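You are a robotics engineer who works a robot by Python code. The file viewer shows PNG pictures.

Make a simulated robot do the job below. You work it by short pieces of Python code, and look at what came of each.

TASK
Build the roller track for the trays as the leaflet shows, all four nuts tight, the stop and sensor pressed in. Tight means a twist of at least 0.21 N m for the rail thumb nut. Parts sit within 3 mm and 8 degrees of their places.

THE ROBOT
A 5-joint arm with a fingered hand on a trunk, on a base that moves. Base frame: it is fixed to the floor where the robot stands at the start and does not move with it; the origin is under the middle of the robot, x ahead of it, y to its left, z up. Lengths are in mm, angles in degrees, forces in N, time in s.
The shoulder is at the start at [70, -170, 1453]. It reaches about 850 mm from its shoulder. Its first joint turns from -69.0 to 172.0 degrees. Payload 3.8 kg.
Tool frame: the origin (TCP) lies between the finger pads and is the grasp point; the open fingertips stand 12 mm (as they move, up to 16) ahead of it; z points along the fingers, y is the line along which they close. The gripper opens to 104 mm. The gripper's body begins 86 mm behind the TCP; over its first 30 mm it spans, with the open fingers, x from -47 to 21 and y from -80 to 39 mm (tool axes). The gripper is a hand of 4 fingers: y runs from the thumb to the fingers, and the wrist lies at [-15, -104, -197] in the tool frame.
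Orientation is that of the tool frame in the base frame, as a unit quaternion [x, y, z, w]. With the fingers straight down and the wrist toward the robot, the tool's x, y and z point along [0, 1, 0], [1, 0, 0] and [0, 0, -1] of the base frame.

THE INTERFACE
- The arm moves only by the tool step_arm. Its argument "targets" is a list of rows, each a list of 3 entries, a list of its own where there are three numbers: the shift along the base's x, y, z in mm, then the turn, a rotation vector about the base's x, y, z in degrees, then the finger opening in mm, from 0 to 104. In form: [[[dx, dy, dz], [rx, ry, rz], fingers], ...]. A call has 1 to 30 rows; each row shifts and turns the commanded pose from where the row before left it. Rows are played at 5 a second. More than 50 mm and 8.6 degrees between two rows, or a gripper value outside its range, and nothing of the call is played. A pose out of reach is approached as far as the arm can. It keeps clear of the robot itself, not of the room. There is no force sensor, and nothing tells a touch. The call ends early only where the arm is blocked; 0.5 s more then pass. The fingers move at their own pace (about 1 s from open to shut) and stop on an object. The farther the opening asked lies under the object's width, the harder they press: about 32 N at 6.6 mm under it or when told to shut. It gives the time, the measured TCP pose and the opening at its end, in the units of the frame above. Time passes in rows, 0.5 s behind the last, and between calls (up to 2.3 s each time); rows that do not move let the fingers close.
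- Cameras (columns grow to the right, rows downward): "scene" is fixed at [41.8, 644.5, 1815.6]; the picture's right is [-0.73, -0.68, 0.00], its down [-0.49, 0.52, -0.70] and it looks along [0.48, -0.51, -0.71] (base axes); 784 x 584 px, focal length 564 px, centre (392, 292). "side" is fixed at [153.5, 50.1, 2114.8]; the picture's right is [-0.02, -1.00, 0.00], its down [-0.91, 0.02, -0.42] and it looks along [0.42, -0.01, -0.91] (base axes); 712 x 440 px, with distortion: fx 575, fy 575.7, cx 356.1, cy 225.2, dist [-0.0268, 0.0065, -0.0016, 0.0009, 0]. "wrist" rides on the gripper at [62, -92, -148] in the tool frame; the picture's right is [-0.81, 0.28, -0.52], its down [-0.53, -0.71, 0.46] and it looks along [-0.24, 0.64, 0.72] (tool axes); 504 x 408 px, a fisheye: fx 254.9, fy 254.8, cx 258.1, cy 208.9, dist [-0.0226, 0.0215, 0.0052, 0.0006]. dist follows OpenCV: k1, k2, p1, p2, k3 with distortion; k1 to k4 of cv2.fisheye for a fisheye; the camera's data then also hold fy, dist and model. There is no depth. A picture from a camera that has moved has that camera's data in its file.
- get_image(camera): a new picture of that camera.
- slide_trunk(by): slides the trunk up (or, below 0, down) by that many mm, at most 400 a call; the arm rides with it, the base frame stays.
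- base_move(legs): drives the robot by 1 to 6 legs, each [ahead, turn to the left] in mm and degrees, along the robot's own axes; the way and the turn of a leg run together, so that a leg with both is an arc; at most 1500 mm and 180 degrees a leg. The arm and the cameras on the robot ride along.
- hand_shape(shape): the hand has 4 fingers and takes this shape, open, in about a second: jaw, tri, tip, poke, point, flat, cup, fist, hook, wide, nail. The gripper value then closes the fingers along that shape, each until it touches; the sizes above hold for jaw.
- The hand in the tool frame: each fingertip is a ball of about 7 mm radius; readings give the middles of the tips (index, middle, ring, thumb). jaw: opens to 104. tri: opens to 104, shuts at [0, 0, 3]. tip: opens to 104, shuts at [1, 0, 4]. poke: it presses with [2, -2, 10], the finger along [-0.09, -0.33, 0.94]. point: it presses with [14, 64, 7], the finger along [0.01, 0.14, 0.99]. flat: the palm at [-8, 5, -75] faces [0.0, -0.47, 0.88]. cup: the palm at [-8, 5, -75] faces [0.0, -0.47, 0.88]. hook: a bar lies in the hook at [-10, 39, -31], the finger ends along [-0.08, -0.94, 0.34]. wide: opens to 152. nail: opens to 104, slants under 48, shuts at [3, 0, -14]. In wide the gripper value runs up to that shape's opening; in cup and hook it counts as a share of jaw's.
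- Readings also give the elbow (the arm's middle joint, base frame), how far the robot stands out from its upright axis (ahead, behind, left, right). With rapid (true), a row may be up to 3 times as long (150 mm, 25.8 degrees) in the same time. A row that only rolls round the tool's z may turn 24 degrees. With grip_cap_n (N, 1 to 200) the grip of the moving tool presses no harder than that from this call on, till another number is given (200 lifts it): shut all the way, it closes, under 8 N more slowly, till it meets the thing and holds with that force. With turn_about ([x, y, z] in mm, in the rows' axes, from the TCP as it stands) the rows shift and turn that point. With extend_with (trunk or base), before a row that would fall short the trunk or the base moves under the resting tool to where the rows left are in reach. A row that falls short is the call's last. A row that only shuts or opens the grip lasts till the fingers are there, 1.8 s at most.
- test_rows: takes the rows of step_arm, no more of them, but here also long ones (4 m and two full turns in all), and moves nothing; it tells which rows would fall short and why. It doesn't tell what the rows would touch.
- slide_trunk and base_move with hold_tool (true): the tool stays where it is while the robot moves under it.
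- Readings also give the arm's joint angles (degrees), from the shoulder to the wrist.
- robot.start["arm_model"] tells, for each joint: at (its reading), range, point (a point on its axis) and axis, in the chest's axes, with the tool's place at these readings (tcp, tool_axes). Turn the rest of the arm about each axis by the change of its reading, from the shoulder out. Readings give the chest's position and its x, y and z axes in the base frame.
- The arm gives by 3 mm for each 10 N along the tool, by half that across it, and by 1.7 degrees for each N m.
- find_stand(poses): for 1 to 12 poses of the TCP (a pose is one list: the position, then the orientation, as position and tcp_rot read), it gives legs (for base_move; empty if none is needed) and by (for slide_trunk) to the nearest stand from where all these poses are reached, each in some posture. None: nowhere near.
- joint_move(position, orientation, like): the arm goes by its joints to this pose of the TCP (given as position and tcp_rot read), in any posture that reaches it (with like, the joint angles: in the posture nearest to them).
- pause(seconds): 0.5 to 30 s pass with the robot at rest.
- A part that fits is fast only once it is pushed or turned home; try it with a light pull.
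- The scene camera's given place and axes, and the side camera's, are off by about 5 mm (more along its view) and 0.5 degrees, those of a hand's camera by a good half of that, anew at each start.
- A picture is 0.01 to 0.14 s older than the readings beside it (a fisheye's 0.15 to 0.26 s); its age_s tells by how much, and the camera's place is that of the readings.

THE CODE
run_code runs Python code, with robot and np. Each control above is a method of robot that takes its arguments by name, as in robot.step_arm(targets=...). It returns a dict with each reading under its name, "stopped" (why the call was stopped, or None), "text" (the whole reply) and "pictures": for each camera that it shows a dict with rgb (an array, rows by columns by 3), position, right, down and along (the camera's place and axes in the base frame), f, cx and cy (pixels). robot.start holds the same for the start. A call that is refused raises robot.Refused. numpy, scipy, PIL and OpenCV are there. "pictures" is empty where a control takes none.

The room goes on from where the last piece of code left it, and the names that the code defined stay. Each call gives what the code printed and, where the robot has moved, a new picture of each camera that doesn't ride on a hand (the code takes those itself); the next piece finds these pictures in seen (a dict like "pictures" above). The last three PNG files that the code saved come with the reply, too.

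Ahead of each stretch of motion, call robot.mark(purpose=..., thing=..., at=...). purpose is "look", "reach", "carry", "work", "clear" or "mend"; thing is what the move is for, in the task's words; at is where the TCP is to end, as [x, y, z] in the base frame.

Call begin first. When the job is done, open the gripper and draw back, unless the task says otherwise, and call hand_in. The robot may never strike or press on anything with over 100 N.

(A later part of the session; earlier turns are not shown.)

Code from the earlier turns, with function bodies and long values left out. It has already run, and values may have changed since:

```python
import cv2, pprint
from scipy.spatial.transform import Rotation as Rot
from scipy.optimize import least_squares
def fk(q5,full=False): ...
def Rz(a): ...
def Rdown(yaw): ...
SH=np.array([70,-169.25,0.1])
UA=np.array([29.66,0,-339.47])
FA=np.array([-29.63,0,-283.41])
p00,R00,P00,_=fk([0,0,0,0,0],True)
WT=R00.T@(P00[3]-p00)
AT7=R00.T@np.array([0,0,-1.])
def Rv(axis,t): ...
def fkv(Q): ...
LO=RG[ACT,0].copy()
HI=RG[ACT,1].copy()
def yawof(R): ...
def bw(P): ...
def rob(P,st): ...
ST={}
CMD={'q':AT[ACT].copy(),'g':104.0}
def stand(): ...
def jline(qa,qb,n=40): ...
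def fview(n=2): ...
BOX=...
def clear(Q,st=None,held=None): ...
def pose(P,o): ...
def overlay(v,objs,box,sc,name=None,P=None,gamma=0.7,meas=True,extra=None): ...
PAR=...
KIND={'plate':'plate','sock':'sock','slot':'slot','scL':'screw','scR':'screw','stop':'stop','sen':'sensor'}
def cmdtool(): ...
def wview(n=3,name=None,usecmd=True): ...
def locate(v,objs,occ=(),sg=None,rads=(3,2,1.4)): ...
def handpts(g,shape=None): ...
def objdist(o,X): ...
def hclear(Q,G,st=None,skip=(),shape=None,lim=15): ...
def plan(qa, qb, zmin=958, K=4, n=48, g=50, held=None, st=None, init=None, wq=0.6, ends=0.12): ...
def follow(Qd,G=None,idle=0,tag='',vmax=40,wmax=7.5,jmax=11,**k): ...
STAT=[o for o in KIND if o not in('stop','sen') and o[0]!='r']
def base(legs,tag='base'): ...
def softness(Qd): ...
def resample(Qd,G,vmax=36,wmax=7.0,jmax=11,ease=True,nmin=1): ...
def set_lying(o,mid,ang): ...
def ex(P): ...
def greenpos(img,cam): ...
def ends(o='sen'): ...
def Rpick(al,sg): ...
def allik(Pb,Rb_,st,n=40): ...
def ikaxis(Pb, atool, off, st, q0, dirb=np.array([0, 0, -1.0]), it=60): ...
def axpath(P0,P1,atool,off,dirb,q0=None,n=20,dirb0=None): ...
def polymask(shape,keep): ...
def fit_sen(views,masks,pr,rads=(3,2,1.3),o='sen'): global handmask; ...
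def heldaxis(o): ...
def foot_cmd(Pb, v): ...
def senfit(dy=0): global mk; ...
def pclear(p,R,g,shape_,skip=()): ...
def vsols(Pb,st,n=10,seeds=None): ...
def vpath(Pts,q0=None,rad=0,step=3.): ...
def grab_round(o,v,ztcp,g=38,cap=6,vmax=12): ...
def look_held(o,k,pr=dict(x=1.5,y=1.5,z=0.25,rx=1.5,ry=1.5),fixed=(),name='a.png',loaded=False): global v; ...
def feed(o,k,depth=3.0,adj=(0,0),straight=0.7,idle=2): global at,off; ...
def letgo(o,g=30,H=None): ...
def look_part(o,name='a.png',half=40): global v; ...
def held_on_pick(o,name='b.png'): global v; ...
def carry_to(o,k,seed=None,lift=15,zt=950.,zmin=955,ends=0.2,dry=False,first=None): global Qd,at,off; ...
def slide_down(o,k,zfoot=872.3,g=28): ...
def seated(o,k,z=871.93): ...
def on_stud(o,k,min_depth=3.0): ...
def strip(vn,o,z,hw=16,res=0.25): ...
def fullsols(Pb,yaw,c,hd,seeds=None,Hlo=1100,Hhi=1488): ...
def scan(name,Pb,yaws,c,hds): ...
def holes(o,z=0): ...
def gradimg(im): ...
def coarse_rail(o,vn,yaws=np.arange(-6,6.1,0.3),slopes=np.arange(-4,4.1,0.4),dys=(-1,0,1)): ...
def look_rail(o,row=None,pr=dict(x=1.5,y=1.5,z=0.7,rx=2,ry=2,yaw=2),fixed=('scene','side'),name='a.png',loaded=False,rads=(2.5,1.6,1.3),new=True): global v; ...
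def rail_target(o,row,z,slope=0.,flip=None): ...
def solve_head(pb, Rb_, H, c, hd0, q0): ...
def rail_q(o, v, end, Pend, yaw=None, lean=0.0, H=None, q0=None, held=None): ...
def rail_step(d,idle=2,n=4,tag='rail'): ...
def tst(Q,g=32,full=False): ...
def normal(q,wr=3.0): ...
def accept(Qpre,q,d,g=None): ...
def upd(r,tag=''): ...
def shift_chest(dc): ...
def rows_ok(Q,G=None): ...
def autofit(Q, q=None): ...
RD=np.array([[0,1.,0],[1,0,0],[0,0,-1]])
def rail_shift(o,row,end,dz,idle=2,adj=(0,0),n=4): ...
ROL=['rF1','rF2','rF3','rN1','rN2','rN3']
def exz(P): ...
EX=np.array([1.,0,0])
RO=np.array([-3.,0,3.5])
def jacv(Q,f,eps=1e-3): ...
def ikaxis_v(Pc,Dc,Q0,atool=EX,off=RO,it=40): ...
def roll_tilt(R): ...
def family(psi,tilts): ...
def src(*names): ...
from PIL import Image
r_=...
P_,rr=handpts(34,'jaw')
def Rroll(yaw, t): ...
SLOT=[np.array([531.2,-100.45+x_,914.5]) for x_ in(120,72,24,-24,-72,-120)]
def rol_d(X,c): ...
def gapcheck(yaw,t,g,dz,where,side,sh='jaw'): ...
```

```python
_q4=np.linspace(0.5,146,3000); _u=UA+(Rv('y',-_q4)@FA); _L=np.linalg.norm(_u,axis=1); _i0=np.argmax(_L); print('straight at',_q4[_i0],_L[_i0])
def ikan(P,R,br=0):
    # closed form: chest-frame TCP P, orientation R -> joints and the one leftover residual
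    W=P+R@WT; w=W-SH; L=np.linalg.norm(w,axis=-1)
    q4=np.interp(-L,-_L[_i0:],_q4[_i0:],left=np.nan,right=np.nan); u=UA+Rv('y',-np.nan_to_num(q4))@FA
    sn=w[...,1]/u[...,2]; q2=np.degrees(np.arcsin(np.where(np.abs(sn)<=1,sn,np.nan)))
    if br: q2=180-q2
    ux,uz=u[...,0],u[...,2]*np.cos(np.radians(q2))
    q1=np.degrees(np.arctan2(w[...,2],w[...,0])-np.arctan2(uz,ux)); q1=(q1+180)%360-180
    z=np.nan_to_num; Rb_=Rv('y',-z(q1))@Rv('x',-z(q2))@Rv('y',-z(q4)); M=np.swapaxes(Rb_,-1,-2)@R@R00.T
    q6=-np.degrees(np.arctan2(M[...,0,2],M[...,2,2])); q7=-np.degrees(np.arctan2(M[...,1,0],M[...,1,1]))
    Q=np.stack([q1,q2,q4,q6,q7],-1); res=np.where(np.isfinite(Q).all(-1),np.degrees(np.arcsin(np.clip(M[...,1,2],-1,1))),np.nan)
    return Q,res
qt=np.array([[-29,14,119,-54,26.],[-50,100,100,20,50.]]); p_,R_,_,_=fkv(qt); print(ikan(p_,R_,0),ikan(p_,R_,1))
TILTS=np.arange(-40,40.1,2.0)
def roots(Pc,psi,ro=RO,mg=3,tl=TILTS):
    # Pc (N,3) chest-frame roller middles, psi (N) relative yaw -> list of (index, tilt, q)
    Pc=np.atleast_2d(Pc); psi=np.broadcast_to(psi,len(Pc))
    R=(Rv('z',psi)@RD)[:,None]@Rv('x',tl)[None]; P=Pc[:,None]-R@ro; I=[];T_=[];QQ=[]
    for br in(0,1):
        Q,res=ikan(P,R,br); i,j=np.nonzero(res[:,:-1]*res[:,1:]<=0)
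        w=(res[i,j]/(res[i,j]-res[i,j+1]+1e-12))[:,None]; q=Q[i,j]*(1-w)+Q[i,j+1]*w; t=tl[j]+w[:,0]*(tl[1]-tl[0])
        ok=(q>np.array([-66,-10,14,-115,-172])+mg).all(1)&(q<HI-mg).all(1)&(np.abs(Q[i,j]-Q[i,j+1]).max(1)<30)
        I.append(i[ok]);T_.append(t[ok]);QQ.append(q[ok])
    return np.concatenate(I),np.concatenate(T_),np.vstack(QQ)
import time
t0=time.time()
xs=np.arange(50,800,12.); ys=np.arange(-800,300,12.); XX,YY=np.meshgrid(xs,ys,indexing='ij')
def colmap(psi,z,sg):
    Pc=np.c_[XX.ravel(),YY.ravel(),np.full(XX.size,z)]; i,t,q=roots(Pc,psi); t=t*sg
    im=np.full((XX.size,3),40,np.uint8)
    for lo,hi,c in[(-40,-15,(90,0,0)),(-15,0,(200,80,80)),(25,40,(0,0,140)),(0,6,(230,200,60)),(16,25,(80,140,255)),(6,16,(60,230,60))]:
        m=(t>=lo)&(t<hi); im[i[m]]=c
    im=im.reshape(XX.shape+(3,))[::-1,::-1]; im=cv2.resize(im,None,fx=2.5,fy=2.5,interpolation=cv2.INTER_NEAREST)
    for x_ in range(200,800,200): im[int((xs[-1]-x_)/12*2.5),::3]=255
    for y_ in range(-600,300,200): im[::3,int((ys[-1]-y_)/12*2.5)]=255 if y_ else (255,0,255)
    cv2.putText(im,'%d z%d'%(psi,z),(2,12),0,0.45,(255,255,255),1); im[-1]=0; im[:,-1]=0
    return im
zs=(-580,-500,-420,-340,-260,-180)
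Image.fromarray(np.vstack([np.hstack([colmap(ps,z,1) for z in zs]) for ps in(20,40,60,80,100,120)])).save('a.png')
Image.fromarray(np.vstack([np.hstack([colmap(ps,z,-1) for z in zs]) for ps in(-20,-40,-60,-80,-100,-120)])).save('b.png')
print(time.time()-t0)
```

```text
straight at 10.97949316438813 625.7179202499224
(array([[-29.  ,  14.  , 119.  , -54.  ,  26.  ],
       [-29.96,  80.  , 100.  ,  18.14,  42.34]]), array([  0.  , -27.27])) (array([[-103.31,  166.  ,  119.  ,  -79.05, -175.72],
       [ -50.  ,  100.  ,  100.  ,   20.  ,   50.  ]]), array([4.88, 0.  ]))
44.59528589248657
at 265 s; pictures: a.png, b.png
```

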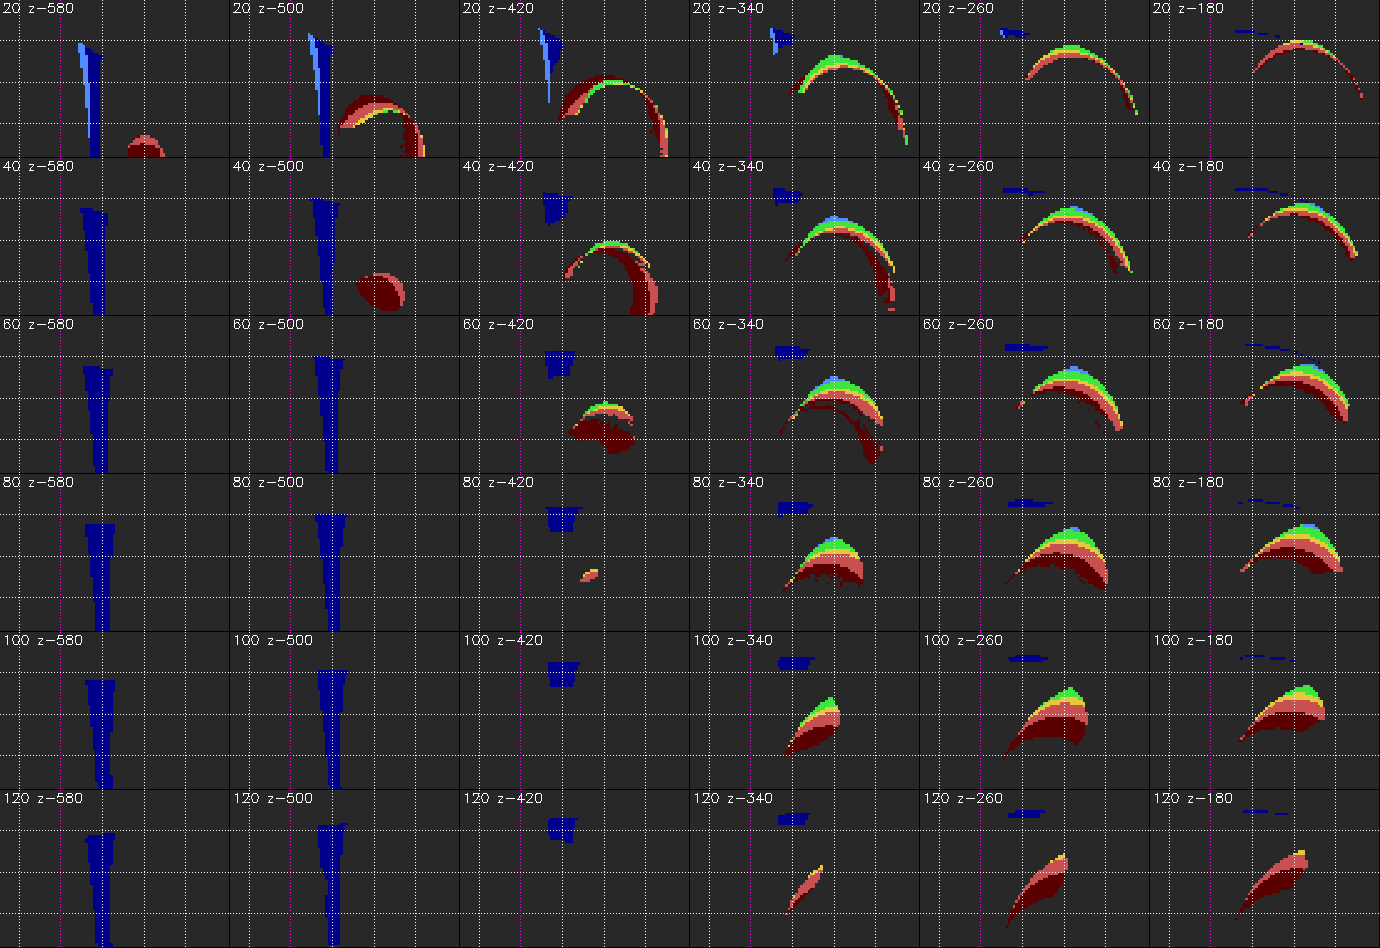

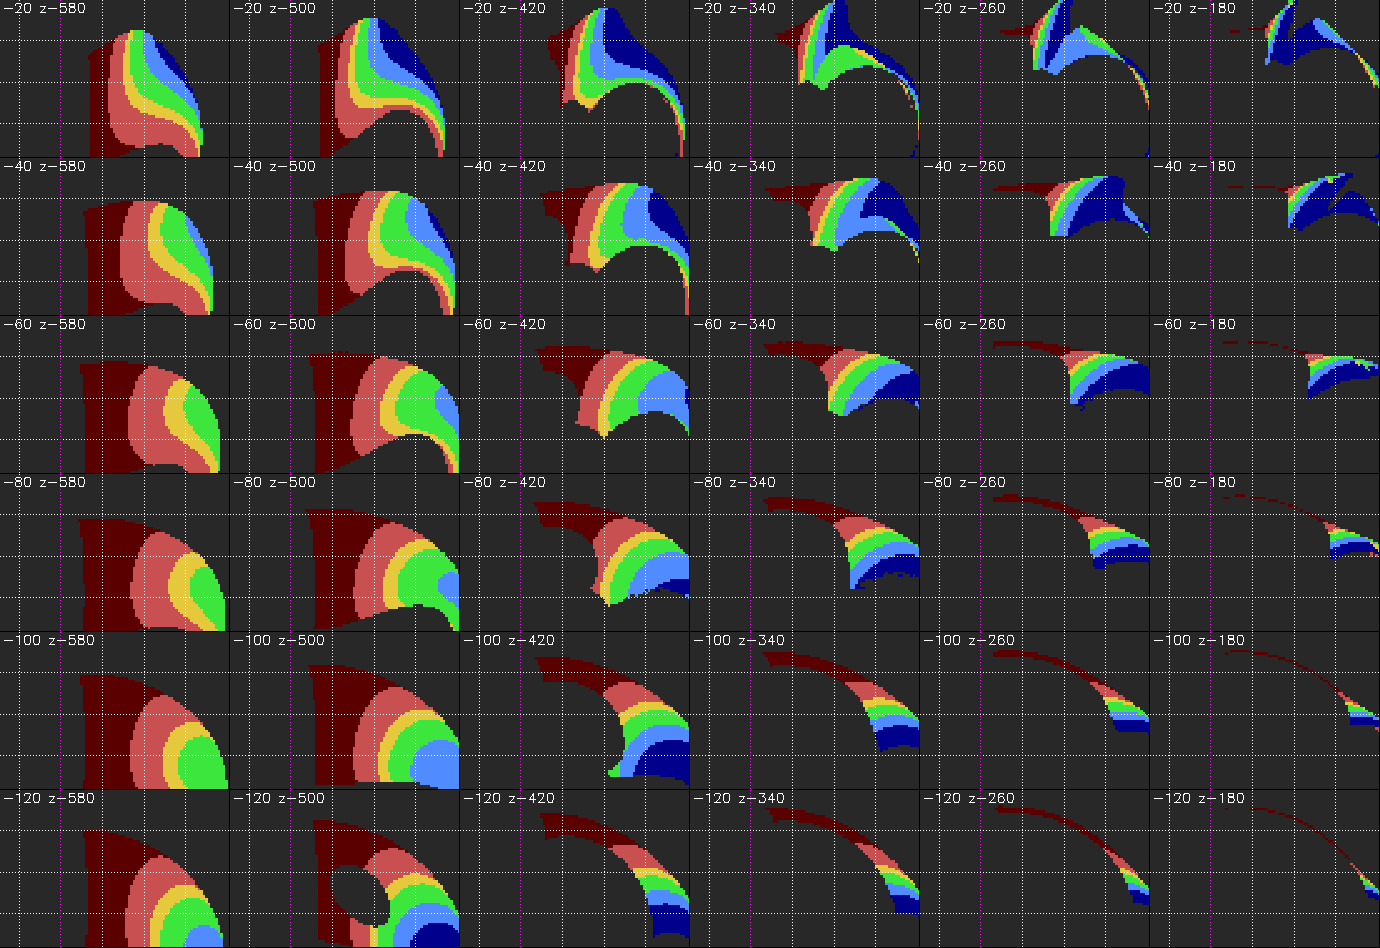

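```python
PICK={o:pose(PAR,o)[1].copy() for o in ROL}; print(PICK)
TG=[(o,PICK[o]) for o in('rF1','rF2','rF3','rN1','rN2','rN3')]+[('s%d'%(i+1),SLOT[i]) for i in(5,4,3,2,1,0)]
RO=np.array([-3,0,5.5])
TL2=np.arange(-36,24.1,3.0)
def tilt_at(Pb,cs,hd,H):
    # arrays of stands -> tilt (right side raised is +), nan where none
    d=np.c_[Pb[0]-cs[:,0],Pb[1]-cs[:,1],Pb[2]-H]; Pc=np.einsum('nij,nj->ni',Rv('z',-hd),d)
    i,t,q=roots(Pc,-90-hd,RO,mg=4,tl=TL2); out=np.full(len(Pc),np.nan); qq=np.full((len(Pc),5),np.nan)
    o=np.argsort(-np.abs(-t-11)); out[i[o]]=-t[o]; qq[i[o]]=q[o]; return out,qq
t0=time.time()
CN=np.array([90,130,170]); CS=np.arange(-200,301,50); HD=np.arange(-60,61,4.); HH=np.array([1340,1380,1420,1460.])
G_=np.stack(np.meshgrid(CN,CS,HD,HH,indexing='ij'),-1); Gf=G_.reshape(-1,4); print(len(Gf))
TT={}
for nm,P_ in TG:
    TT[nm]=[tilt_at(P_+[0,0,dz],Gf[:,:2],Gf[:,2],Gf[:,3])[0].reshape(G_.shape[:4]) for dz in(0,40)]
print(time.time()-t0)
LIM={'rF1':(7,16),'rF2':(7,16),'rN1':(7,16),'rN2':(7,16),'rF3':(-15,15),'rN3':(-15,15),'s6':(9,30),'s5':(7,30),'s4':(7,30),'s3':(7,30),'s2':(7,30),'s1':(6,12)}
OKK={k:(TT[k][0]>LIM[k][0])&(TT[k][0]<LIM[k][1])&np.isfinite(TT[k][1]) for k in TT}
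for a,cn in enumerate(CN):
  for b,cs in enumerate(CS):
    if all(OKK[k][a,b].any() for k in OKK) or True:
        cnt=sum(OKK[k][a,b].astype(int) for k in OKK); i,j=np.unravel_index(cnt.argmax(),cnt.shape)
        print(cn,cs,'missing',[k for k in OKK if not OKK[k][a,b].any()],'best',HD[i],HH[j],[k for k in OKK if OKK[k][a,b,i,j]])
```

```text
{'rF1': array([ 695.8 , -413.13,  877.8 ]), 'rF2': array([ 696.31, -460.92,  877.79]), 'rF3': array([ 696.88, -509.6 ,  877.81]), 'rN1': array([ 536.64, -412.86,  877.81]), 'rN2': array([ 536.81, -460.95,  877.82]), 'rN3': array([ 536.16, -509.54,  877.77])}
4092
4.8388683795928955
90 -200 missing ['rN1', 's6', 's5', 's4', 's3', 's2', 's1'] best 40.0 1460.0 ['rF3', 'rN2', 'rN3']
90 -150 missing ['s6', 's5', 's4', 's3', 's2', 's1'] best 40.0 1460.0 ['rF2', 'rF3', 'rN1', 'rN2']
90 -100 missing ['s6', 's5', 's4', 's3', 's2', 's1'] best 40.0 1460.0 ['rF1', 'rF2', 'rF3', 'rN1']
90 -50 missing ['s6', 's5', 's4', 's3', 's2', 's1'] best 20.0 1380.0 ['rF3', 'rN2', 'rN3']
90 0 missing ['s6', 's5', 's4', 's3', 's2', 's1'] best 12.0 1340.0 ['rF3', 'rN2', 'rN3']
90 50 missing ['s6', 's5', 's4', 's3', 's2', 's1'] best 24.0 1340.0 ['rF1', 'rF2', 'rF3']
90 100 missing ['rF3', 's5', 's4', 's3', 's2', 's1'] best 8.0 1340.0 ['rN1', 'rN2', 'rN3']
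90 150 missing ['rF2', 'rF3', 's4', 's3', 's2', 's1'] best 8.0 1340.0 ['rN1', 'rN2', 'rN3']
90 200 missing ['rF1', 'rF2', 'rF3', 's3', 's2', 's1'] best 4.0 1340.0 ['rN1', 'rN2', 'rN3']
90 250 missing ['rF1', 'rF2', 'rF3', 'rN3', 's2', 's1'] best 32.0 1460.0 ['s6', 's5', 's4', 's3']
90 300 missing ['rF1', 'rF2', 'rF3', 'rN2', 'rN3', 's1'] best 32.0 1460.0 ['s6', 's5', 's4', 's3', 's2']
130 -200 missing ['rN1', 's6', 's5', 's4', 's3', 's2', 's1'] best 40.0 1460.0 ['rF2', 'rF3', 'rN2', 'rN3']
130 -150 missing ['s6', 's5', 's4', 's3', 's2', 's1'] best 40.0 1460.0 ['rF1', 'rF2', 'rF3', 'rN1', 'rN2']
130 -100 missing ['s6', 's5', 's4', 's3', 's2', 's1'] best 36.0 1460.0 ['rF2', 'rF3', 'rN1', 'rN2']
130 -50 missing ['s6', 's5', 's4', 's3', 's2', 's1'] best 28.0 1420.0 ['rF2', 'rF3', 'rN1', 'rN2']
130 0 missing ['s6', 's5', 's4', 's3', 's2', 's1'] best 20.0 1420.0 ['rF3', 'rN1', 'rN2', 'rN3']
130 50 missing ['s6', 's5', 's4', 's3', 's2', 's1'] best 8.0 1340.0 ['rF3', 'rN1', 'rN2', 'rN3']
130 100 missing ['s6', 's5', 's4', 's3', 's2', 's1'] best 8.0 1380.0 ['rN1', 'rN2', 'rN3']
130 150 missing ['rF3', 's5', 's4', 's3', 's2', 's1'] best 4.0 1340.0 ['rN1', 'rN2', 'rN3']
130 200 missing ['rF2', 'rF3', 's3', 's2', 's1'] best 0.0 1340.0 ['rN1', 'rN2', 'rN3']
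130 250 missing ['rF1', 'rF2', 'rF3', 's2', 's1'] best 24.0 1460.0 ['rN1', 's6', 's5', 's4']
130 300 missing ['rF1', 'rF2', 'rF3', 'rN3', 's1'] best 32.0 1460.0 ['s6', 's5', 's4', 's3', 's2']
170 -200 missing ['rN1', 'rN2', 's6', 's5', 's4', 's3', 's2', 's1'] best 40.0 1460.0 ['rF2', 'rF3', 'rN3']
170 -150 missing ['rN1', 's6', 's5', 's4', 's3', 's2', 's1'] best 36.0 1460.0 ['rF2', 'rF3', 'rN2', 'rN3']
170 -100 missing ['s6', 's5', 's4', 's3', 's2', 's1'] best 36.0 1460.0 ['rF1', 'rF2', 'rF3', 'rN1', 'rN2']
170 -50 missing ['s6', 's5', 's4', 's3', 's2', 's1'] best 28.0 1420.0 ['rF1', 'rF2', 'rF3', 'rN1', 'rN2']
170 0 missing ['s6', 's5', 's4', 's3', 's2', 's1'] best 24.0 1420.0 ['rF2', 'rF3', 'rN1', 'rN2']
170 50 missing ['s6', 's5', 's4', 's3', 's2', 's1'] best 20.0 1420.0 ['rF2', 'rF3', 'rN1', 'rN2']
170 100 missing ['s6', 's5', 's4', 's3', 's2', 's1'] best 4.0 1340.0 ['rF3', 'rN1', 'rN2']
170 150 missing ['s5', 's4', 's3', 's2', 's1'] best 0.0 1340.0 ['rN1', 'rN2', 'rN3']
170 200 missing ['rF3', 's3', 's2', 's1'] best -4.0 1340.0 ['rN1', 'rN2', 'rN3']
170 250 missing ['rF2', 'rF3', 's2', 's1'] best 32.0 1460.0 ['s6', 's5', 's4', 's3']
170 300 missing ['rF1', 'rF2', 'rF3', 'rN3', 's1'] best 32.0 1460.0 ['s6', 's5', 's4', 's3', 's2']
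at 265 s; pictures: none, as the robot has not moved
```

```python
TL2=np.arange(-39,45.1,3.0)
def table(c,H,hds,dz=0):
    print('centre',c,'H',H,'dz',dz); print('   hd ',' '.join('%5s'%n for n,_ in TG))
    cs=np.tile(np.array(c,float),(len(hds),1)); M=np.array([tilt_at(P_+[0,0,dz],cs,np.array(hds,float),np.full(len(hds),float(H)))[0] for _,P_ in TG]).T
    for h,row in zip(hds,M): print('%5d '%h,' '.join('    .' if np.isnan(x_) else '%5.0f'%x_ for x_ in row))
for H in(1340,1380,1420,1460): table((93.4,35.2),H,range(-16,57,8))
for H in(1380,1420): table((150,80),H,range(-16,57,8))
```

```text
centre (93.4, 35.2) H 1340 dz 0
   hd    rF1   rF2   rF3   rN1   rN2   rN3    s6    s5    s4    s3    s2    s1
  -16      .     .     .   -22   -19   -16     .     .     .     .     .     .
   -8      .     .     .   -14   -10    -7     .     .     .     .     .     .
    0      .     .     .    -5    -2     1     .     .     .     .     .     .
    8    -12   -14     .     3     7    10     .     .     .     .     .     .
   16     -2    -1     .    12    16    19     .     .     .     .     .     .
   24      8     9     9    21    25    28     .     .     .     .     .     .
   32     18    20    20    30    34    36     .     .     .     .     .     .
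   40     28    29    29     .     .     .     .     .     .     .     .     .
   48     37    38    35     .     .     .     .     .     .     .     .     .
   56      .     .     .     .     .     .     .     .     .     .     .     .
centre (93.4, 35.2) H 1380 dz 0
   hd    rF1   rF2   rF3   rN1   rN2   rN3    s6    s5    s4    s3    s2    s1
  -16      .     .     .   -23   -20   -18   -37   -42     .     .     .     .
   -8      .     .     .   -15   -12    -9     .     .     .     .     .     .
    0      .     .     .    -7    -4    -1     .     .     .     .     .     .
    8    -15     .     .     1     4     7     .     .     .     .     .     .
   16     -5    -6     .     9    12    15     .     .     .     .     .     .
   24      4     5     .    17    20    23     .     .     .     .     .     .
   32     14    15    12    25    28    31     .     .     .     .     .     .
   40     23    23     .    33    36    38     .     .     .     .     .     .
   48     31    31     .     .     .     .     .     .     .     .     .     .
   56     38     .     .     .     .     .     .     .     .     .     .     .
centre (93.4, 35.2) H 1420 dz 0
   hd    rF1   rF2   rF3   rN1   rN2   rN3    s6    s5    s4    s3    s2    s1
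  -16      .     .     .   -23   -21   -20   -37   -42     .     .     .     .
   -8      .     .     .   -16   -13   -11   -31   -35   -40     .     .     .
    0      .     .     .    -9    -6    -4   -24   -29   -34   -39     .     .
    8      .     .     .    -2     1     4   -17   -22   -28   -33   -38   -43
   16    -10     .     .     5     9    11   -10   -15   -21   -26   -32   -37
   24      1     .     .    13    16    18    -2     .     .     .     .   -30
   32      9     8     .    20    23    25     .     .     .     .     .     .
   40     18     .     .    28    30    32     .     .     .     .     .     .
   48     25     .     .    35    37    37     .     .     .     .     .     .
   56      .     .     .     .     .     .     .     .     .     .     .     .
centre (93.4, 35.2) H 1460 dz 0
   hd    rF1   rF2   rF3   rN1   rN2   rN3    s6    s5    s4    s3    s2    s1
  -16      .     .     .   -25   -23     .   -37   -41     .     .     .     .
   -8      .     .     .   -18   -15   -14   -31   -36   -40     .     .     .
    0      .     .     .   -11    -8    -6   -25   -30   -34   -39     .     .
    8      .     .     .    -4    -2     1   -18   -23   -28   -33   -38   -43
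   16      .     .     .     2     5     7   -12   -17   -22   -27   -32   -37
   24      .     .     .     9    12    14    -4   -10   -15   -20   -26   -31
   32      .     .     .    16    18    20     3    -2    -7   -13   -18   -24
   40      .     .     .    23    25    26    12     6     .     .     .   -16
   48      .     .     .    30    31    31     .     .     .     .     .     .
   56      .     .     .    36    36    35     .     .     .     .     .     .
centre (150, 80) H 1380 dz 0
   hd    rF1   rF2   rF3   rN1   rN2   rN3    s6    s5    s4    s3    s2    s1
  -16      .     .     .   -15   -12   -10     .     .     .     .     .     .
   -8      .     .     .    -7    -4    -2     .     .     .     .     .     .
    0    -14     .     .     0     3     6     .     .     .     .     .     .
    8     -5    -5     .     7    11    13     .     .     .     .     .     .
   16      4     5     4    15    18    20     .     .     .     .     .     .
   24     13    14    14    22    25    27     .     .     .     .     .     .
   32     22    23    22    30    32    34     .     .     .     .     .     .
   40     30    31    29    36    38     .     .     .     .     .     .     .
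   48     38    37     .     .     .     .     .     .     .     .     .     .
   56      .     .     .     .     .     .     .     .     .     .     .     .
centre (150, 80) H 1420 dz 0
   hd    rF1   rF2   rF3   rN1   rN2   rN3    s6    s5    s4    s3    s2    s1
  -16      .     .     .   -17   -14   -12   -31   -36   -41     .     .     .
   -8      .     .     .    -9    -7    -4   -25   -30   -35   -40     .     .
    0      .     .     .    -3     0     3   -18   -23   -29   -34   -40     .
    8     -8     .     .     4     7     9   -11   -16   -22   -28   -34   -39
   16      0     1     .    11    14    16    -4   -10   -16     .   -28   -33
   24      9     9     .    17    20    22     3     .     .     .     .     .
   32     17    17     .    24    26    28     .     .     .     .     .     .
   40     25    24     .    30    32    33     .     .     .     .     .     .
   48     31    29     .    37    38    38     .     .     .     .     .     .
   56     37     .     .     .     .     .     .     .     .     .     .     .
at 265 s; pictures: none, as the robot has not moved
```

```python
t0=time.time()
CN=np.arange(-110,131,40); CS=np.arange(-50,301,50); HD=np.arange(0,81,3.); HH=np.array([1380,1400,1420,1440,1460.,1480])
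G_=np.stack(np.meshgrid(CN,CS,HD,HH,indexing='ij'),-1); Gf=G_.reshape(-1,4); print(len(Gf))
TT={}
for nm,P_ in TG:
    TT[nm]=[tilt_at(P_+[0,0,dz],Gf[:,:2],Gf[:,2],Gf[:,3])[0].reshape(G_.shape[:4]) for dz in(0,50)]
print(time.time()-t0)
OKK={k:(TT[k][0]>LIM[k][0])&(TT[k][0]<LIM[k][1])&np.isfinite(TT[k][1]) for k in TT}
for a,cn in enumerate(CN):
  print('%4d'%cn,' | '.join(''.join((k[1] if k[0]=='s' else {'F':'abc','N':'def'}[k[1]][int(k[2])-1]) if OKK[k][a,b].any() else '.' for k in OKK) for b in range(len(CS))))
print(CS)
for H in(1440,1480): table((10,100),H,range(8,73,6))
```

```text
9072
17.907162189483643
-110 ...def654321 | ...de.654321 | ...d..654321 | ......654321 | ......654321 | ......654321 | ......654321 | ......654321
 -70 ...def6..... | ...def65.... | ...de.654... | ...d..6543.. | ......65432. | ......654321 | ......654321 | ......654321
 -30 ...def...... | ...def6..... | ...def65.... | ...de.654... | ...d..6543.. | ......65432. | ......654321 | ......654321
  10 a..def...... | ...def...... | ...def6..... | ...def65.... | ...de.654... | ...d..6543.. | ......65432. | ......654321
  50 abcdef...... | ab.def...... | a..def...... | ...def65.... | ...def654... | ...de.6543.. | ...d..65432. | ......654321
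  90 abcdef...... | abcdef...... | ab.def...... | a..def6..... | ...def65.... | ...def654... | ...de.6543.. | ...d..65432.
 130 abcdef...... | abcdef...... | abcdef...... | ab.def6..... | a..def65.... | ...def654... | ...de.6543.. | ...d..65432.
[-50   0  50 100 150 200 250 300]
centre (10, 100) H 1440 dz 0
   hd    rF1   rF2   rF3   rN1   rN2   rN3    s6    s5    s4    s3    s2    s1
    8      .     .     .    -7     .     .   -15   -19   -23   -27   -31   -35
   14      .     .     .    -1     .     .    -9   -13   -17   -22   -26   -31
   20      .     .     .     5     5     .    -3    -7   -12   -16   -21   -25
   26      .     .     .    11    11     .     3    -1    -6   -10   -15   -20
   32      .     .     .    16    16     .    10     5     1    -4    -9   -14
   38      .     .     .    22    20     .    16    12     7     3     .     .
   44      .     .     .    27     .     .    23    19     .     .     .     .
   50      .     .     .    31     .     .    30    26     .     .     .     .
   56      .     .     .     .     .     .    37     .     .     .     .     .
   62      .     .     .     .     .     .     .     .     .     .     .     .
   68      .     .     .     .     .     .     .     .     .     .     .     .
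centre (10, 100) H 1480 dz 0
   hd    rF1   rF2   rF3   rN1   rN2   rN3    s6    s5    s4    s3    s2    s1
    8      .     .     .     .     .     .   -16   -20   -24   -27   -31   -35
   14      .     .     .     .     .     .   -11   -15   -19   -23   -27   -31
   20      .     .     .    -0     .     .    -5    -9   -13   -18   -22   -26
   26      .     .     .     5     .     .     0    -4    -8   -12   -16   -21
   32      .     .     .    10     .     .     6     3    -2    -6   -11   -15
   38      .     .     .    15     .     .    13     9     5     0    -5    -9
   44      .     .     .     .     .     .    19    15    11     7     2    -3
   50      .     .     .     .     .     .    26    22    18    14     9     4
   56      .     .     .     .     .     .    32    29    25    21     .     .
   62      .     .     .     .     .     .    38    36    33     .     .     .
   68      .     .     .     .     .     .     .     .     .     .     .     .
at 265 s; pictures: none, as the robot has not moved
```

```python
C0=stand()[:2]
def rsol(Pb,hd,H,c=None):
    c=C0 if c is None else c
    t,q=tilt_at(np.array(Pb,float),np.array([c],float),np.array([hd],float),np.array([H],float)); return t[0],q[0]
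for hd,HF,HN,HT in((26,1360,1470,1470),(31,1390,1485,1485),(36,1410,1485,1485)):
    print('heading',hd)
    for nm,P_ in TG:
        H=HF if nm[:2]=='rF' else HN if nm[:2]=='rN' else HT
        s_=''
        for dz in(0,20,50):
            t,q=rsol(P_+[0,0,dz],hd,H)
            s_+=' | %5.1f %s'%(t,q.round(0)) if np.isfinite(t) else ' |   none'
        t,q=rsol(P_,hd,H)
        print('  ',nm,s_,clear(q,[*C0,hd,H]) if np.isfinite(t) else '')
```

```text
heading 26
   rF1  |   8.5 [ 12.  46.  57. -84. 100.] |  10.2 [ 11.  47.  62. -88. 100.] |  12.5 [ 10.  50.  67. -93. 100.] {'shelf': 64, 'bench': 48}
   rF2  |   9.9 [ 14.  48.  48. -77.  97.] |  11.9 [ 12.  50.  53. -81.  98.] |  14.7 [ 10.  52.  60. -87.  99.] {'shelf': 67, 'bench': 49}
   rF3  |   8.8 [ 21.  50.  32. -65.  92.] |  11.9 [ 17.  52.  41. -71.  94.] |  15.5 [ 12.  54.  50. -78.  96.] {'shelf': 64, 'bench': 49}
   rN1  |   9.8 [-17.  41.  72. -79. 120.] |  11.7 [-18.  43.  77. -83. 121.] |  14.8 [-21.  45.  83. -89. 122.] {'bench': 49}
   rN2  |  12.2 [-16.  43.  65. -72. 119.] |  14.4 [-18.  45.  70. -77. 121.] |  17.8 [-21.  48.  77. -84. 123.] {'bench': 50}
   rN3  |  14.0 [-14.  45.  55. -65. 118.] |  16.3 [-17.  47.  61. -70. 120.] |  19.9 [-21.  50.  68. -77. 122.] {'bench': 50}
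   s6  |  -3.2 [ -13.   30.   98. -101.  119.] |  -1.9 [ -13.   31.  102. -105.  119.] |   none {'bench': 80}
   s5  |  -8.2 [ -11.   26.  100. -103.  118.] |  -7.2 [ -11.   27.  104. -107.  118.] |   none {'bench': 76}
   s4  | -13.4 [  -9.   21.  102. -104.  117.] | -12.6 [  -8.   22.  105. -108.  117.] |   none {'bench': 73}
   s3  | -18.7 [  -6.   16.  102. -104.  117.] | -18.1 [  -6.   17.  106. -108.  117.] |   none {'bench': 68}
   s2  | -24.0 [  -4.   12.  101. -103.  116.] | -23.6 [  -4.   12.  105. -107.  116.] |   none {'bench': 64}
   s1  | -29.2 [  -2.    7.  100. -101.  116.] | -29.0 [  -2.    7.  104. -106.  116.] |   none {'bench': 58}
heading 31
   rF1  |  11.6 [  8.  47.  50. -79. 105.] |  13.7 [  6.  48.  56. -83. 106.] |  16.6 [  4.  51.  62. -89. 107.] {'shelf': 71, 'bench': 49}
   rF2  |  12.2 [ 11.  49.  39. -70. 102.] |  14.8 [  8.  50.  46. -75. 104.] |  18.3 [  4.  53.  54. -82. 105.] {'shelf': 72, 'bench': 50}
   rF3  |   none |  13.3 [ 15.  52.  29. -62.  98.] |  18.4 [  8.  54.  42. -72. 102.] 
   rN1  |  12.3 [-20.  41.  67. -76. 125.] |  14.5 [-22.  43.  73. -81. 126.] |  17.8 [-24.  45.  79. -88. 128.] {'bench': 50}
   rN2  |  14.5 [-19.  43.  59. -69. 124.] |  16.8 [-22.  45.  65. -74. 126.] |  20.4 [-25.  47.  72. -81. 128.] {'bench': 50}
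   rN3  |  15.7 [-16.  44.  48. -60. 123.] |  18.3 [-20.  46.  55. -66. 125.] |  22.2 [-25.  49.  63. -74. 128.] {'bench': 50}
   s6  |   0.5 [ -17.   32.   96. -100.  125.] |   1.9 [ -17.   33.   99. -104.  125.] |   4.1 [ -17.   34.  105. -110.  125.] {'bench': 82}
   s5  |  -4.5 [ -14.   28.   98. -101.  124.] |  -3.2 [ -14.   29.  102. -106.  124.] |   none {'bench': 79}
   s4  |  -9.6 [ -12.   23.   99. -102.  123.] |  -8.6 [ -12.   24.  103. -107.  123.] |   none {'bench': 76}
   s3  | -14.8 [  -9.   19.  100. -103.  122.] | -14.0 [  -9.   20.  104. -107.  122.] |   none {'bench': 72}
   s2  | -20.1 [  -6.   14.  100. -102.  122.] | -19.5 [  -6.   15.  103. -106.  121.] |   none {'bench': 67}
   s1  | -25.3 [  -4.   10.   99. -101.  121.] | -24.9 [  -4.   10.  102. -105.  121.] |   none {'bench': 62}
heading 36
   rF1  |  14.8 [  5.  48.  44. -74. 110.] |  17.3 [  2.  49.  50. -80. 112.] |  20.7 [ -2.  51.  58. -86. 113.] {'shelf': 79, 'bench': 50}
   rF2  |  14.2 [ 10.  49.  29. -63. 106.] |  17.7 [  5.  51.  39. -70. 109.] |  21.9 [ -1.  53.  48. -78. 111.] {'shelf': 77, 'bench': 50}
   rF3  |   none |   none |  21.0 [  4.  54.  34. -66. 107.] 
   rN1  |  16.4 [-24.  41.  66. -77. 131.] |  18.7 [-26.  43.  71. -82. 132.] |  22.4 [-29.  45.  77. -89. 134.] {'bench': 51}
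   rN2  |  18.3 [-23.  43.  57. -70. 130.] |  20.8 [-26.  45.  62. -75. 132.] |  24.7 [-29.  47.  70. -82. 134.] {'bench': 51}
   rN3  |  19.1 [-20.  44.  45. -60. 128.] |  22.0 [-24.  46.  52. -66. 130.] |  26.2 [-29.  48.  60. -74. 133.] {'bench': 51}
   s6  |   5.3 [ -20.   33.   95. -102.  130.] |   6.9 [ -21.   34.   99. -106.  130.] |   none {'bench': 84}
   s5  |   0.4 [ -17.   30.   98. -104.  129.] |   1.8 [ -18.   31.  101. -108.  129.] |   none {'bench': 82}
   s4  |  -4.8 [ -14.   26.   99. -105.  128.] |  -3.6 [ -14.   27.  103. -109.  128.] |   none {'bench': 79}
   s3  | -10.1 [ -12.   22.  100. -105.  127.] |  -9.1 [ -11.   22.  104. -109.  127.] |   none {'bench': 75}
   s2  | -15.4 [  -9.   17.  100. -104.  127.] | -14.7 [  -8.   18.  104. -109.  127.] |   none {'bench': 71}
   s1  | -20.8 [  -6.   13.   99. -103.  126.] | -20.2 [  -6.   14.  103. -108.  126.] |   none {'bench': 67}
at 265 s; pictures: none, as the robot has not moved
```

```python
for q6 in(-108,-111,-113,-114.5):
    qb=np.array([-12,23,106,q6,129.]); Q,G=resample(jline(CMD['q'],qb),np.full(40,34.)); print(q6,len(Q),rows_ok(Q))
RO=np.array([-3,0,3.5])
for t in(6,7,8,9): print('s6',t,[gapcheck(-90,-t,g,dz,5,0) for g in(28,31,33) for dz in(2,4)])
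for t in(0,1,2,3): print('s5',t,[(gapcheck(-90,-t,g,dz,4,-1),gapcheck(-90,-t,g,dz,4,1)) for g in(28,31) for dz in(4,6)])
for t in(16,19,22): print('tray',t,[gapcheck(-90,-t,g,dz,'tray',-1) for g in(34,37) for dz in(3,4,5)])
RO=np.array([-3,0,7.0])
for hd in(37,38,39):
  for nm,P_ in TG:
    print(hd,nm,[(H,round(rsol(P_,hd,H)[0],1),round(rsol(P_,hd,H)[1][2])) for H in((1360,1380,1400,1420,1436) if nm[:2]=='rF' else (1486,)) if np.isfinite(rsol(P_,hd,H)[0])])
```

```text
-108 18 every row is in reach
-111 18 every row is in reach
-113 19 every row is in reach
-114.5 19 every row is in reach
s6 6 [{'stop': 1.2}, {'stop': 2.6}, {'stop': 0.7}, {'stop': 2.2}, {'stop': 0.4}, {'stop': 1.8}]
s6 7 [{'stop': 2.2}, {'stop': 3.7}, {'stop': 1.7}, {'stop': 3.1}, {'stop': 1.4}, {'stop': 2.6}]
s6 8 [{'stop': 3.2}, {'stop': 4.7}, {'stop': 2.7}, {'stop': 4.0}, {'stop': 2.4}, {'stop': 3.5}]
s6 9 [{'stop': 4.2}, {'stop': 5.5}, {'stop': 3.8}, {'stop': 4.8}, {'stop': 3.4}, {'stop': 4.4}]
s5 0 [({'nb': -0.3}, {'nb': 0.6}), ({'nb': 1.2}, {'nb': 1.9}), ({'nb': -1.1}, {'nb': -0.5}), ({'nb': 0.3}, {'nb': 0.8})]
s5 1 [({'nb': 0.3}, {'nb': 0.0}), ({'nb': 1.8}, {'nb': 1.3}), ({'nb': -0.5}, {'nb': -1.0}), ({'nb': 0.9}, {'nb': 0.3})]
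s5 2 [({'nb': 0.9}, {'nb': -0.6}), ({'nb': 2.4}, {'nb': 0.8}), ({'nb': 0.0}, {'nb': -1.5}), ({'nb': 1.5}, {'nb': -0.3})]
s5 3 [({'nb': 1.5}, {'nb': -1.2}), ({'nb': 2.9}, {'nb': 0.2}), ({'nb': 0.6}, {'nb': -2.2}), ({'nb': 2.0}, {'nb': -0.8})]
tray 16 [{'nb': 5.4, 'tray': 2.3}, {'nb': 6.1, 'tray': 3.2}, {'nb': 6.9, 'tray': 4.2}, {'nb': 4.4, 'tray': 1.8}, {'nb': 5.2, 'tray': 2.8}, {'nb': 5.8, 'tray': 3.8}]
tray 19 [{'nb': 6.6, 'tray': 1.0}, {'nb': 7.3, 'tray': 1.9}, {'nb': 8.0, 'tray': 2.9}, {'nb': 5.5, 'tray': 0.5}, {'nb': 6.2, 'tray': 1.4}, {'nb': 7.0, 'tray': 2.4}]
tray 22 [{'nb': 7.7, 'tray': -0.3}, {'nb': 8.4, 'tray': 0.6}, {'nb': 9.1, 'tray': 1.5}, {'nb': 6.6, 'tray': -0.9}, {'nb': 7.4, 'tray': 0.1}, {'nb': 8.2, 'tray': 1.0}]
37 rF1 [(1360, np.float64(22.1), 58), (1380, np.float64(19.8), 53), (1400, np.float64(17.3), 47), (1420, np.float64(14.7), 41), (1436, np.float64(12.3), 34)]
37 rF2 [(1360, np.float64(23.2), 48), (1380, np.float64(20.5), 42), (1400, np.float64(17.4), 35), (1420, np.float64(13.2), 22)]
37 rF3 [(1360, np.float64(22.3), 34), (1380, np.float64(17.8), 22)]
37 rN1 [(1486, np.float64(17.2), 65)]
37 rN2 [(1486, np.float64(19.0), 56)]
37 rN3 [(1486, np.float64(19.9), 44)]
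37 s6 [(1486, np.float64(6.3), 95)]
37 s5 [(1486, np.float64(1.4), 98)]
37 s4 [(1486, np.float64(-3.7), 99)]
37 s3 [(1486, np.float64(-9.0), 100)]
37 s2 [(1486, np.float64(-14.4), 100)]
37 s1 [(1486, np.float64(-19.8), 100)]
38 rF1 [(1360, np.float64(23.3), 57), (1380, np.float64(20.9), 53), (1400, np.float64(18.4), 47), (1420, np.float64(15.7), 40), (1436, np.float64(13.3), 33)]
38 rF2 [(1360, np.float64(24.4), 48), (1380, np.float64(21.5), 42), (1400, np.float64(18.4), 34), (1420, np.float64(14.1), 22)]
38 rF3 [(1360, np.float64(23.3), 33), (1380, np.float64(18.7), 22)]
38 rN1 [(1486, np.float64(18.0), 65)]
38 rN2 [(1486, np.float64(19.8), 56)]
38 rN3 [(1486, np.float64(20.5), 44)]
38 s6 [(1486, np.float64(7.3), 95)]
38 s5 [(1486, np.float64(2.4), 97)]
38 s4 [(1486, np.float64(-2.7), 99)]
38 s3 [(1486, np.float64(-8.0), 100)]
38 s2 [(1486, np.float64(-13.4), 100)]
38 s1 [(1486, np.float64(-18.8), 100)]
39 rF1 [(1360, np.float64(24.5), 57), (1380, np.float64(22.0), 52), (1400, np.float64(19.5), 47), (1420, np.float64(16.7), 40), (1436, np.float64(14.3), 33)]
39 rF2 [(1360, np.float64(25.5), 47), (1380, np.float64(22.6), 41), (1400, np.float64(19.3), 34), (1420, np.float64(15.0), 21)]
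39 rF3 [(1360, np.float64(24.3), 33), (1380, np.float64(19.5), 21)]
39 rN1 [(1486, np.float64(18.8), 64)]
39 rN2 [(1486, np.float64(20.5), 55)]
39 rN3 [(1486, np.float64(21.2), 43)]
39 s6 [(1486, np.float64(8.3), 94)]
39 s5 [(1486, np.float64(3.4), 97)]
39 s4 [(1486, np.float64(-1.7), 99)]
39 s3 [(1486, np.float64(-7.0), 100)]
39 s2 [(1486, np.float64(-12.4), 100)]
39 s1 [(1486, np.float64(-17.8), 100)]
at 265 s; pictures: scene, side
```

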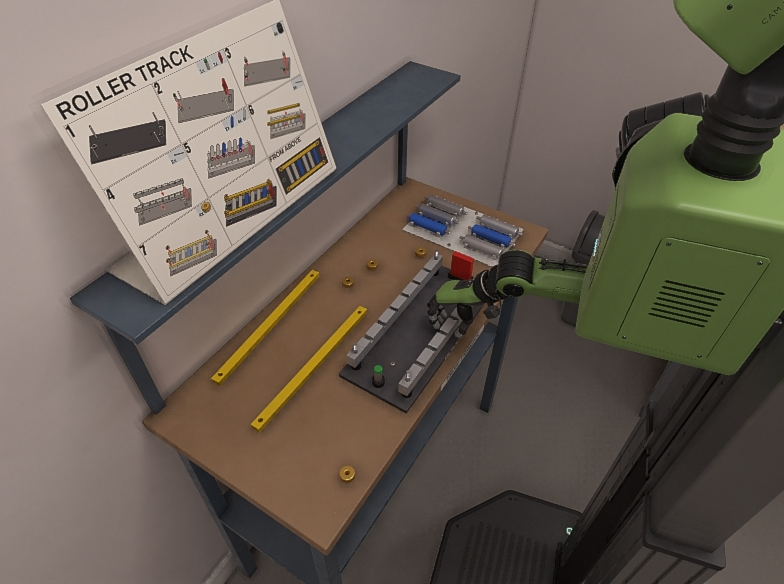

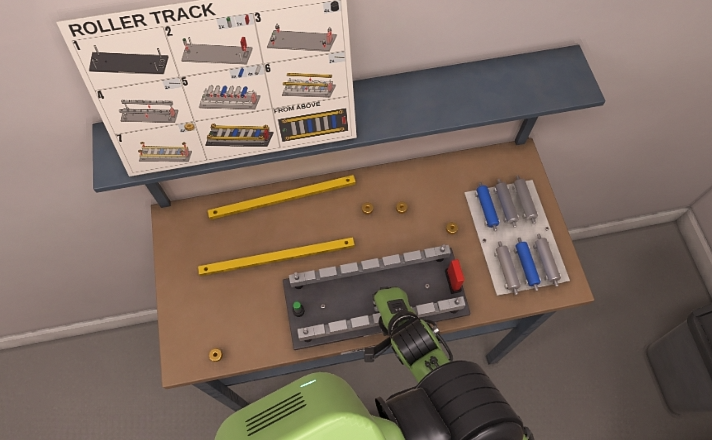

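```python
def ikroll(Pb,q0,st,off,atool=EX,dirb=EX,wa=1.0,lim=-112.0):
    pr=rob(Pb,st)-[0,0,st[3]]; d_=Rz(-st[2])@dirb; q=np.array(q0,float)
    def f(x):
        p,R=fk(x); return np.r_[10*(p+R@off-pr),300*wa*(R@atool-d_),30*max(0,lim-x[3])**1.5,30*max(0,16-x[2])**1.5]
    r=least_squares(f,q,method='lm'); e=f(r.x); return r.x,np.linalg.norm(e[:3])/10,np.degrees(np.linalg.norm(e[3:6])/300/wa)
def rounded(pts,rad,step=4.0):
    pts=[np.array(p,float) for p in pts]; rad=np.broadcast_to(rad,max(len(pts)-2,1)); out=[pts[0]]
    for i in range(1,len(pts)-1):
        a,b,c=pts[i-1],pts[i],pts[i+1]; la,lc=np.linalg.norm(b-a),np.linalg.norm(c-b)
        ra=min(rad[i-1],la*(1 if i==1 else .5)); rc=min(rad[i-1],lc*(1 if i==len(pts)-2 else .5))
        p0=b+(a-b)/la*ra; p2=b+(c-b)/lc*rc
        out+=[(1-t)**2*p0+2*t*(1-t)*b+t*t*p2 for t in np.linspace(0,1,12)]
    out.append(pts[-1]); out=np.array(out); d=np.r_[0,np.cumsum(np.linalg.norm(np.diff(out,axis=0),axis=1))]
    u=np.linspace(0,d[-1],max(3,int(d[-1]/step)+1)); return np.c_[[np.interp(u,d,out[:,k]) for k in range(3)]].T
def rpath(pts,rad=30,q0=None,st=None,off=None,atool=EX,dirb=EX,step=5.0,show=True):
    st=stand() if st is None else np.array(st,float); q=CMD['q'].copy() if q0 is None else np.array(q0,float); off=RO if off is None else off
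    p,R=fk(q); Rs=Rz(st[2]); P0=Rs@(p+R@off)+[st[0],st[1],st[3]]; d0=Rs@R@atool
    X_=rounded([P0]+list(pts),rad,step); Q=[q]; E=[]
    for i,P_ in enumerate(X_[1:]):
        w=min(1,(i+1)/min(len(X_)-1,6)); d=d0*(1-w)+dirb*w
        q,e1,e2=ikroll(P_,q,st,off,atool,d/np.linalg.norm(d)); Q.append(q); E.append((e1,e2))
    Q=np.array(Q); E=np.array(E)
    if show: print('path',len(Q),'miss %.2f axis %.1f end %.2f'%(E[:,0].max(),E[:,1].max(),E[-1,1]),'q end',Q[-1].round(1),'tilt %.1f'%-roll_tilt(Rs@fk(Q[-1])[1]))
    return Q
RO=np.array([-3,0,7.0])
st1=np.r_[C0,38.0,stand()[3]]
Qup=vpath([cmdtool()[0]+[0,0,66]]); print(Qup[-1].round(1),[round(yawof(Rz(stand()[2])@fk(q)[1]),1) for q in Qup[::4]],hclear(Qup,34))
t,qh=rsol(PICK['rF1']+[0,0,32],38,st1[3]); print(t,qh)
Qd=plan(Qup[-1],qh,zmin=962,g=36,st=st1,ends=0.2); 
def spath(Qd,st,k=9):
    for i in np.linspace(0,len(Qd)-1,k).astype(int):
        p,R=fk(Qd[i]); Rs=Rz(st[2]); print('  ',(Rs@p+[st[0],st[1],st[3]]).round(0),'z axis',(Rs@R)[:,2].round(2),'yaw %.0f'%yawof(Rs@R),Qd[i].round(0))
spath(Qd,st1); print(clear(Qd,st1),hclear(Qd,36,st1,lim=25))
for h in np.linspace(13.5,38,6): print(hclear(Qup[-1:],34,np.r_[C0,h,st1[3]],lim=25),clear(Qup[-1],np.r_[C0,h,st1[3]]))
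```

```text
[-26.7  15.4 132.3 -70.1  23.2] [np.float64(-0.4), np.float64(0.6), np.float64(1.6), np.float64(2.5), np.float64(2.5), np.float64(2.0)] {'g2': 6.1}
17.95025079262869 [  1.04  48.78  45.91 -76.85 113.26]
   [492.  66. 975.] z axis [-0.  0. -1.] yaw 26 [-27.  15. 132. -70.  23.]
   [528.  21. 975.] z axis [-0.02 -0.05 -1.  ] yaw 16 [-25.  26. 130. -75.  39.]
   [567. -34. 974.] z axis [-0.03 -0.11 -0.99] yaw 1 [-24.  35. 126. -81.  55.]
   [604. -92. 977.] z axis [-0.03 -0.17 -0.99] yaw -13 [-23.  43. 120. -86.  70.]
   [ 638. -154.  982.] z axis [-0.01 -0.24 -0.97] yaw -28 [-22.  48. 113. -91.  81.]
   [ 669. -217.  986.] z axis [ 0.   -0.3  -0.95] yaw -43 [-19.  51. 103. -94.  91.]
   [ 696. -282.  981.] z axis [ 0.   -0.34 -0.94] yaw -58 [-14.  52.  89. -94.  99.]
   [ 709. -348.  959.] z axis [-0.01 -0.35 -0.94] yaw -74 [ -7.  51.  70. -88. 106.]
   [ 699. -411.  917.] z axis [ 0.   -0.31 -0.95] yaw -90 [  1.  49.  46. -77. 113.]
{'shelf': 29, 'bench': 84, 'leaf': 73} {'stNL': 19.8, 'rF1': 15.8}
{} {}
{} {}
{} {}
{} {}
{} {}
{'stNL': 19.7} {}
at 265 s; pictures: none, as the robot has not moved
```

```python
robot.mark(purpose='clear',thing='grey rail',at=bw(cmdtool()[0]+[0,0,66]).round(0).tolist())
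follow(Qup,34,tag='rise')
robot.mark(purpose='reach',thing='blue roller',at=bw(PICK['rF1']+[3,2,7]).round(0).tolist())
base([[0,38.0-stand()[2]]])
print(stand())
```

```text
t 266.2 stand [  93.4   35.2   13.5 1435.6] tcp [ 469.9 -102.6  975.8] yaw 1.5 grip 34.7 | r-c [ 1.2 -0.5  0.7] dq [-0.3  0.2 -0.3  1.   0.4] flex 0.1
sync [ 0.7  0.1 -0.3] off sheet [ 0.5 -0.4 -0.3]
t 268.0 stand [  93.4   34.9   38.2 1435.6] tcp [492.4  68.  975.6] yaw 26.4 grip 34.7 | r-c [-0.1  0.9  0.8] dq [-0.2  0.1 -0.4  1.1  0.5] flex 0.3
[  93.45   34.85   38.24 1435.6 ]
at 268 s; pictures: scene, side
```

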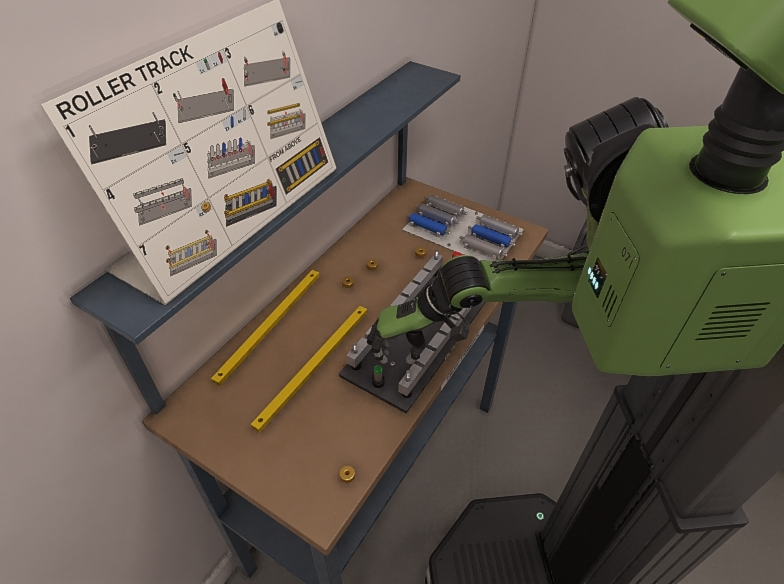

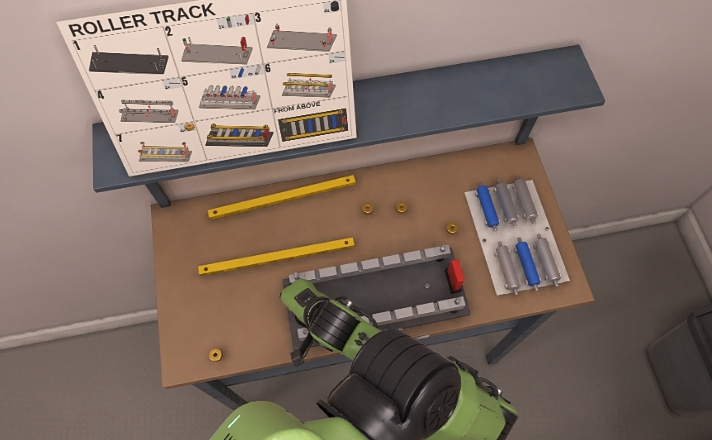

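```python
C0=stand()[:2]; st1=stand()
t,qh=rsol(PICK['rF1']+[0,0,32],st1[2],st1[3]); qh,e1,e2=ikroll(PICK['rF1']+[0,0,32],qh,st1,RO); print(t,qh,e1,e2)
Qd=plan(CMD['q'],qh,zmin=962,g=36,ends=0.2); print(clear(Qd),hclear(Qd,36,lim=25))
Q,G=resample(Qd,np.full(len(Qd),36.),vmax=40,wmax=7.5); print(len(Q),rows_ok(Q))
if rows_ok(Q).startswith('every'):
    follow(Qd,36,idle=2,tag='to rF1')
    v=wview(); fview(); locate(v,STAT+ROL)
    overlay(v,STAT+ROL,(0,0,504,408),2.5,name='a.png',meas=False)
```

```text
18.21395142837673 [  0.72  48.83  45.92 -76.96 113.57] 2.5579538487363607e-13 2.861897868243178e-14
{'shelf': 29, 'bench': 84, 'leaf': 73} {'stNL': 19.6, 'rF1': 15.7}
18 every row is in reach
t 272.3 stand [  93.4   34.9   38.2 1435.6] tcp [ 696.7 -412.   917.7] yaw -90.2 grip 37.3 | r-c [-2.1 -1.1  1.3] dq [-0.8  0.1  0.9 -0.   0.9] flex 0.0
w106 n {'n4': 9, 'rF1': 40, 'rF2': 25, 'rF3': 28, 'rN1': 55, 'rN2': 21} 
   seen tcp [ 699.12 -412.6   915.74] seen-cmd [ 0.32 -1.66 -0.7 ] [-0.11 -0.32 -0.05] sd [0.24 0.23 0.17 0.05 0.05 0.03]
Traceback (most recent call last):
  File "code204", line 8, in <module>
    overlay(v,STAT+ROL,(0,0,504,408),2.5,name='a.png',meas=False)
    ~~~~~~~^^^^^^^^^^^^^^^^^^^^^^^^^^^^^^^^^^^^^^^^^^^^^^^^^^^^^^
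  File "code3", line 52, in zoom
    im=u8(cv2.warpAffine(a,M,((x1-x0)*sc,(y1-y0)*sc),flags=interp)).copy()
          ~~~~~~~~~~~~~~^^^^^^^^^^^^^^^^^^^^^^^^^^^^^^^^^^^^^^^^^^
cv2.error: OpenCV(4.12.0) :-1: error: (-5:Bad argument) in function 'warpAffine'
> Overload resolution failed:
>  - Can't parse 'dsize'. Sequence item with index 0 has a wrong type
>  - Can't parse 'dsize'. Sequence item with index 0 has a wrong type
at 272 s; pictures: scene, side
```

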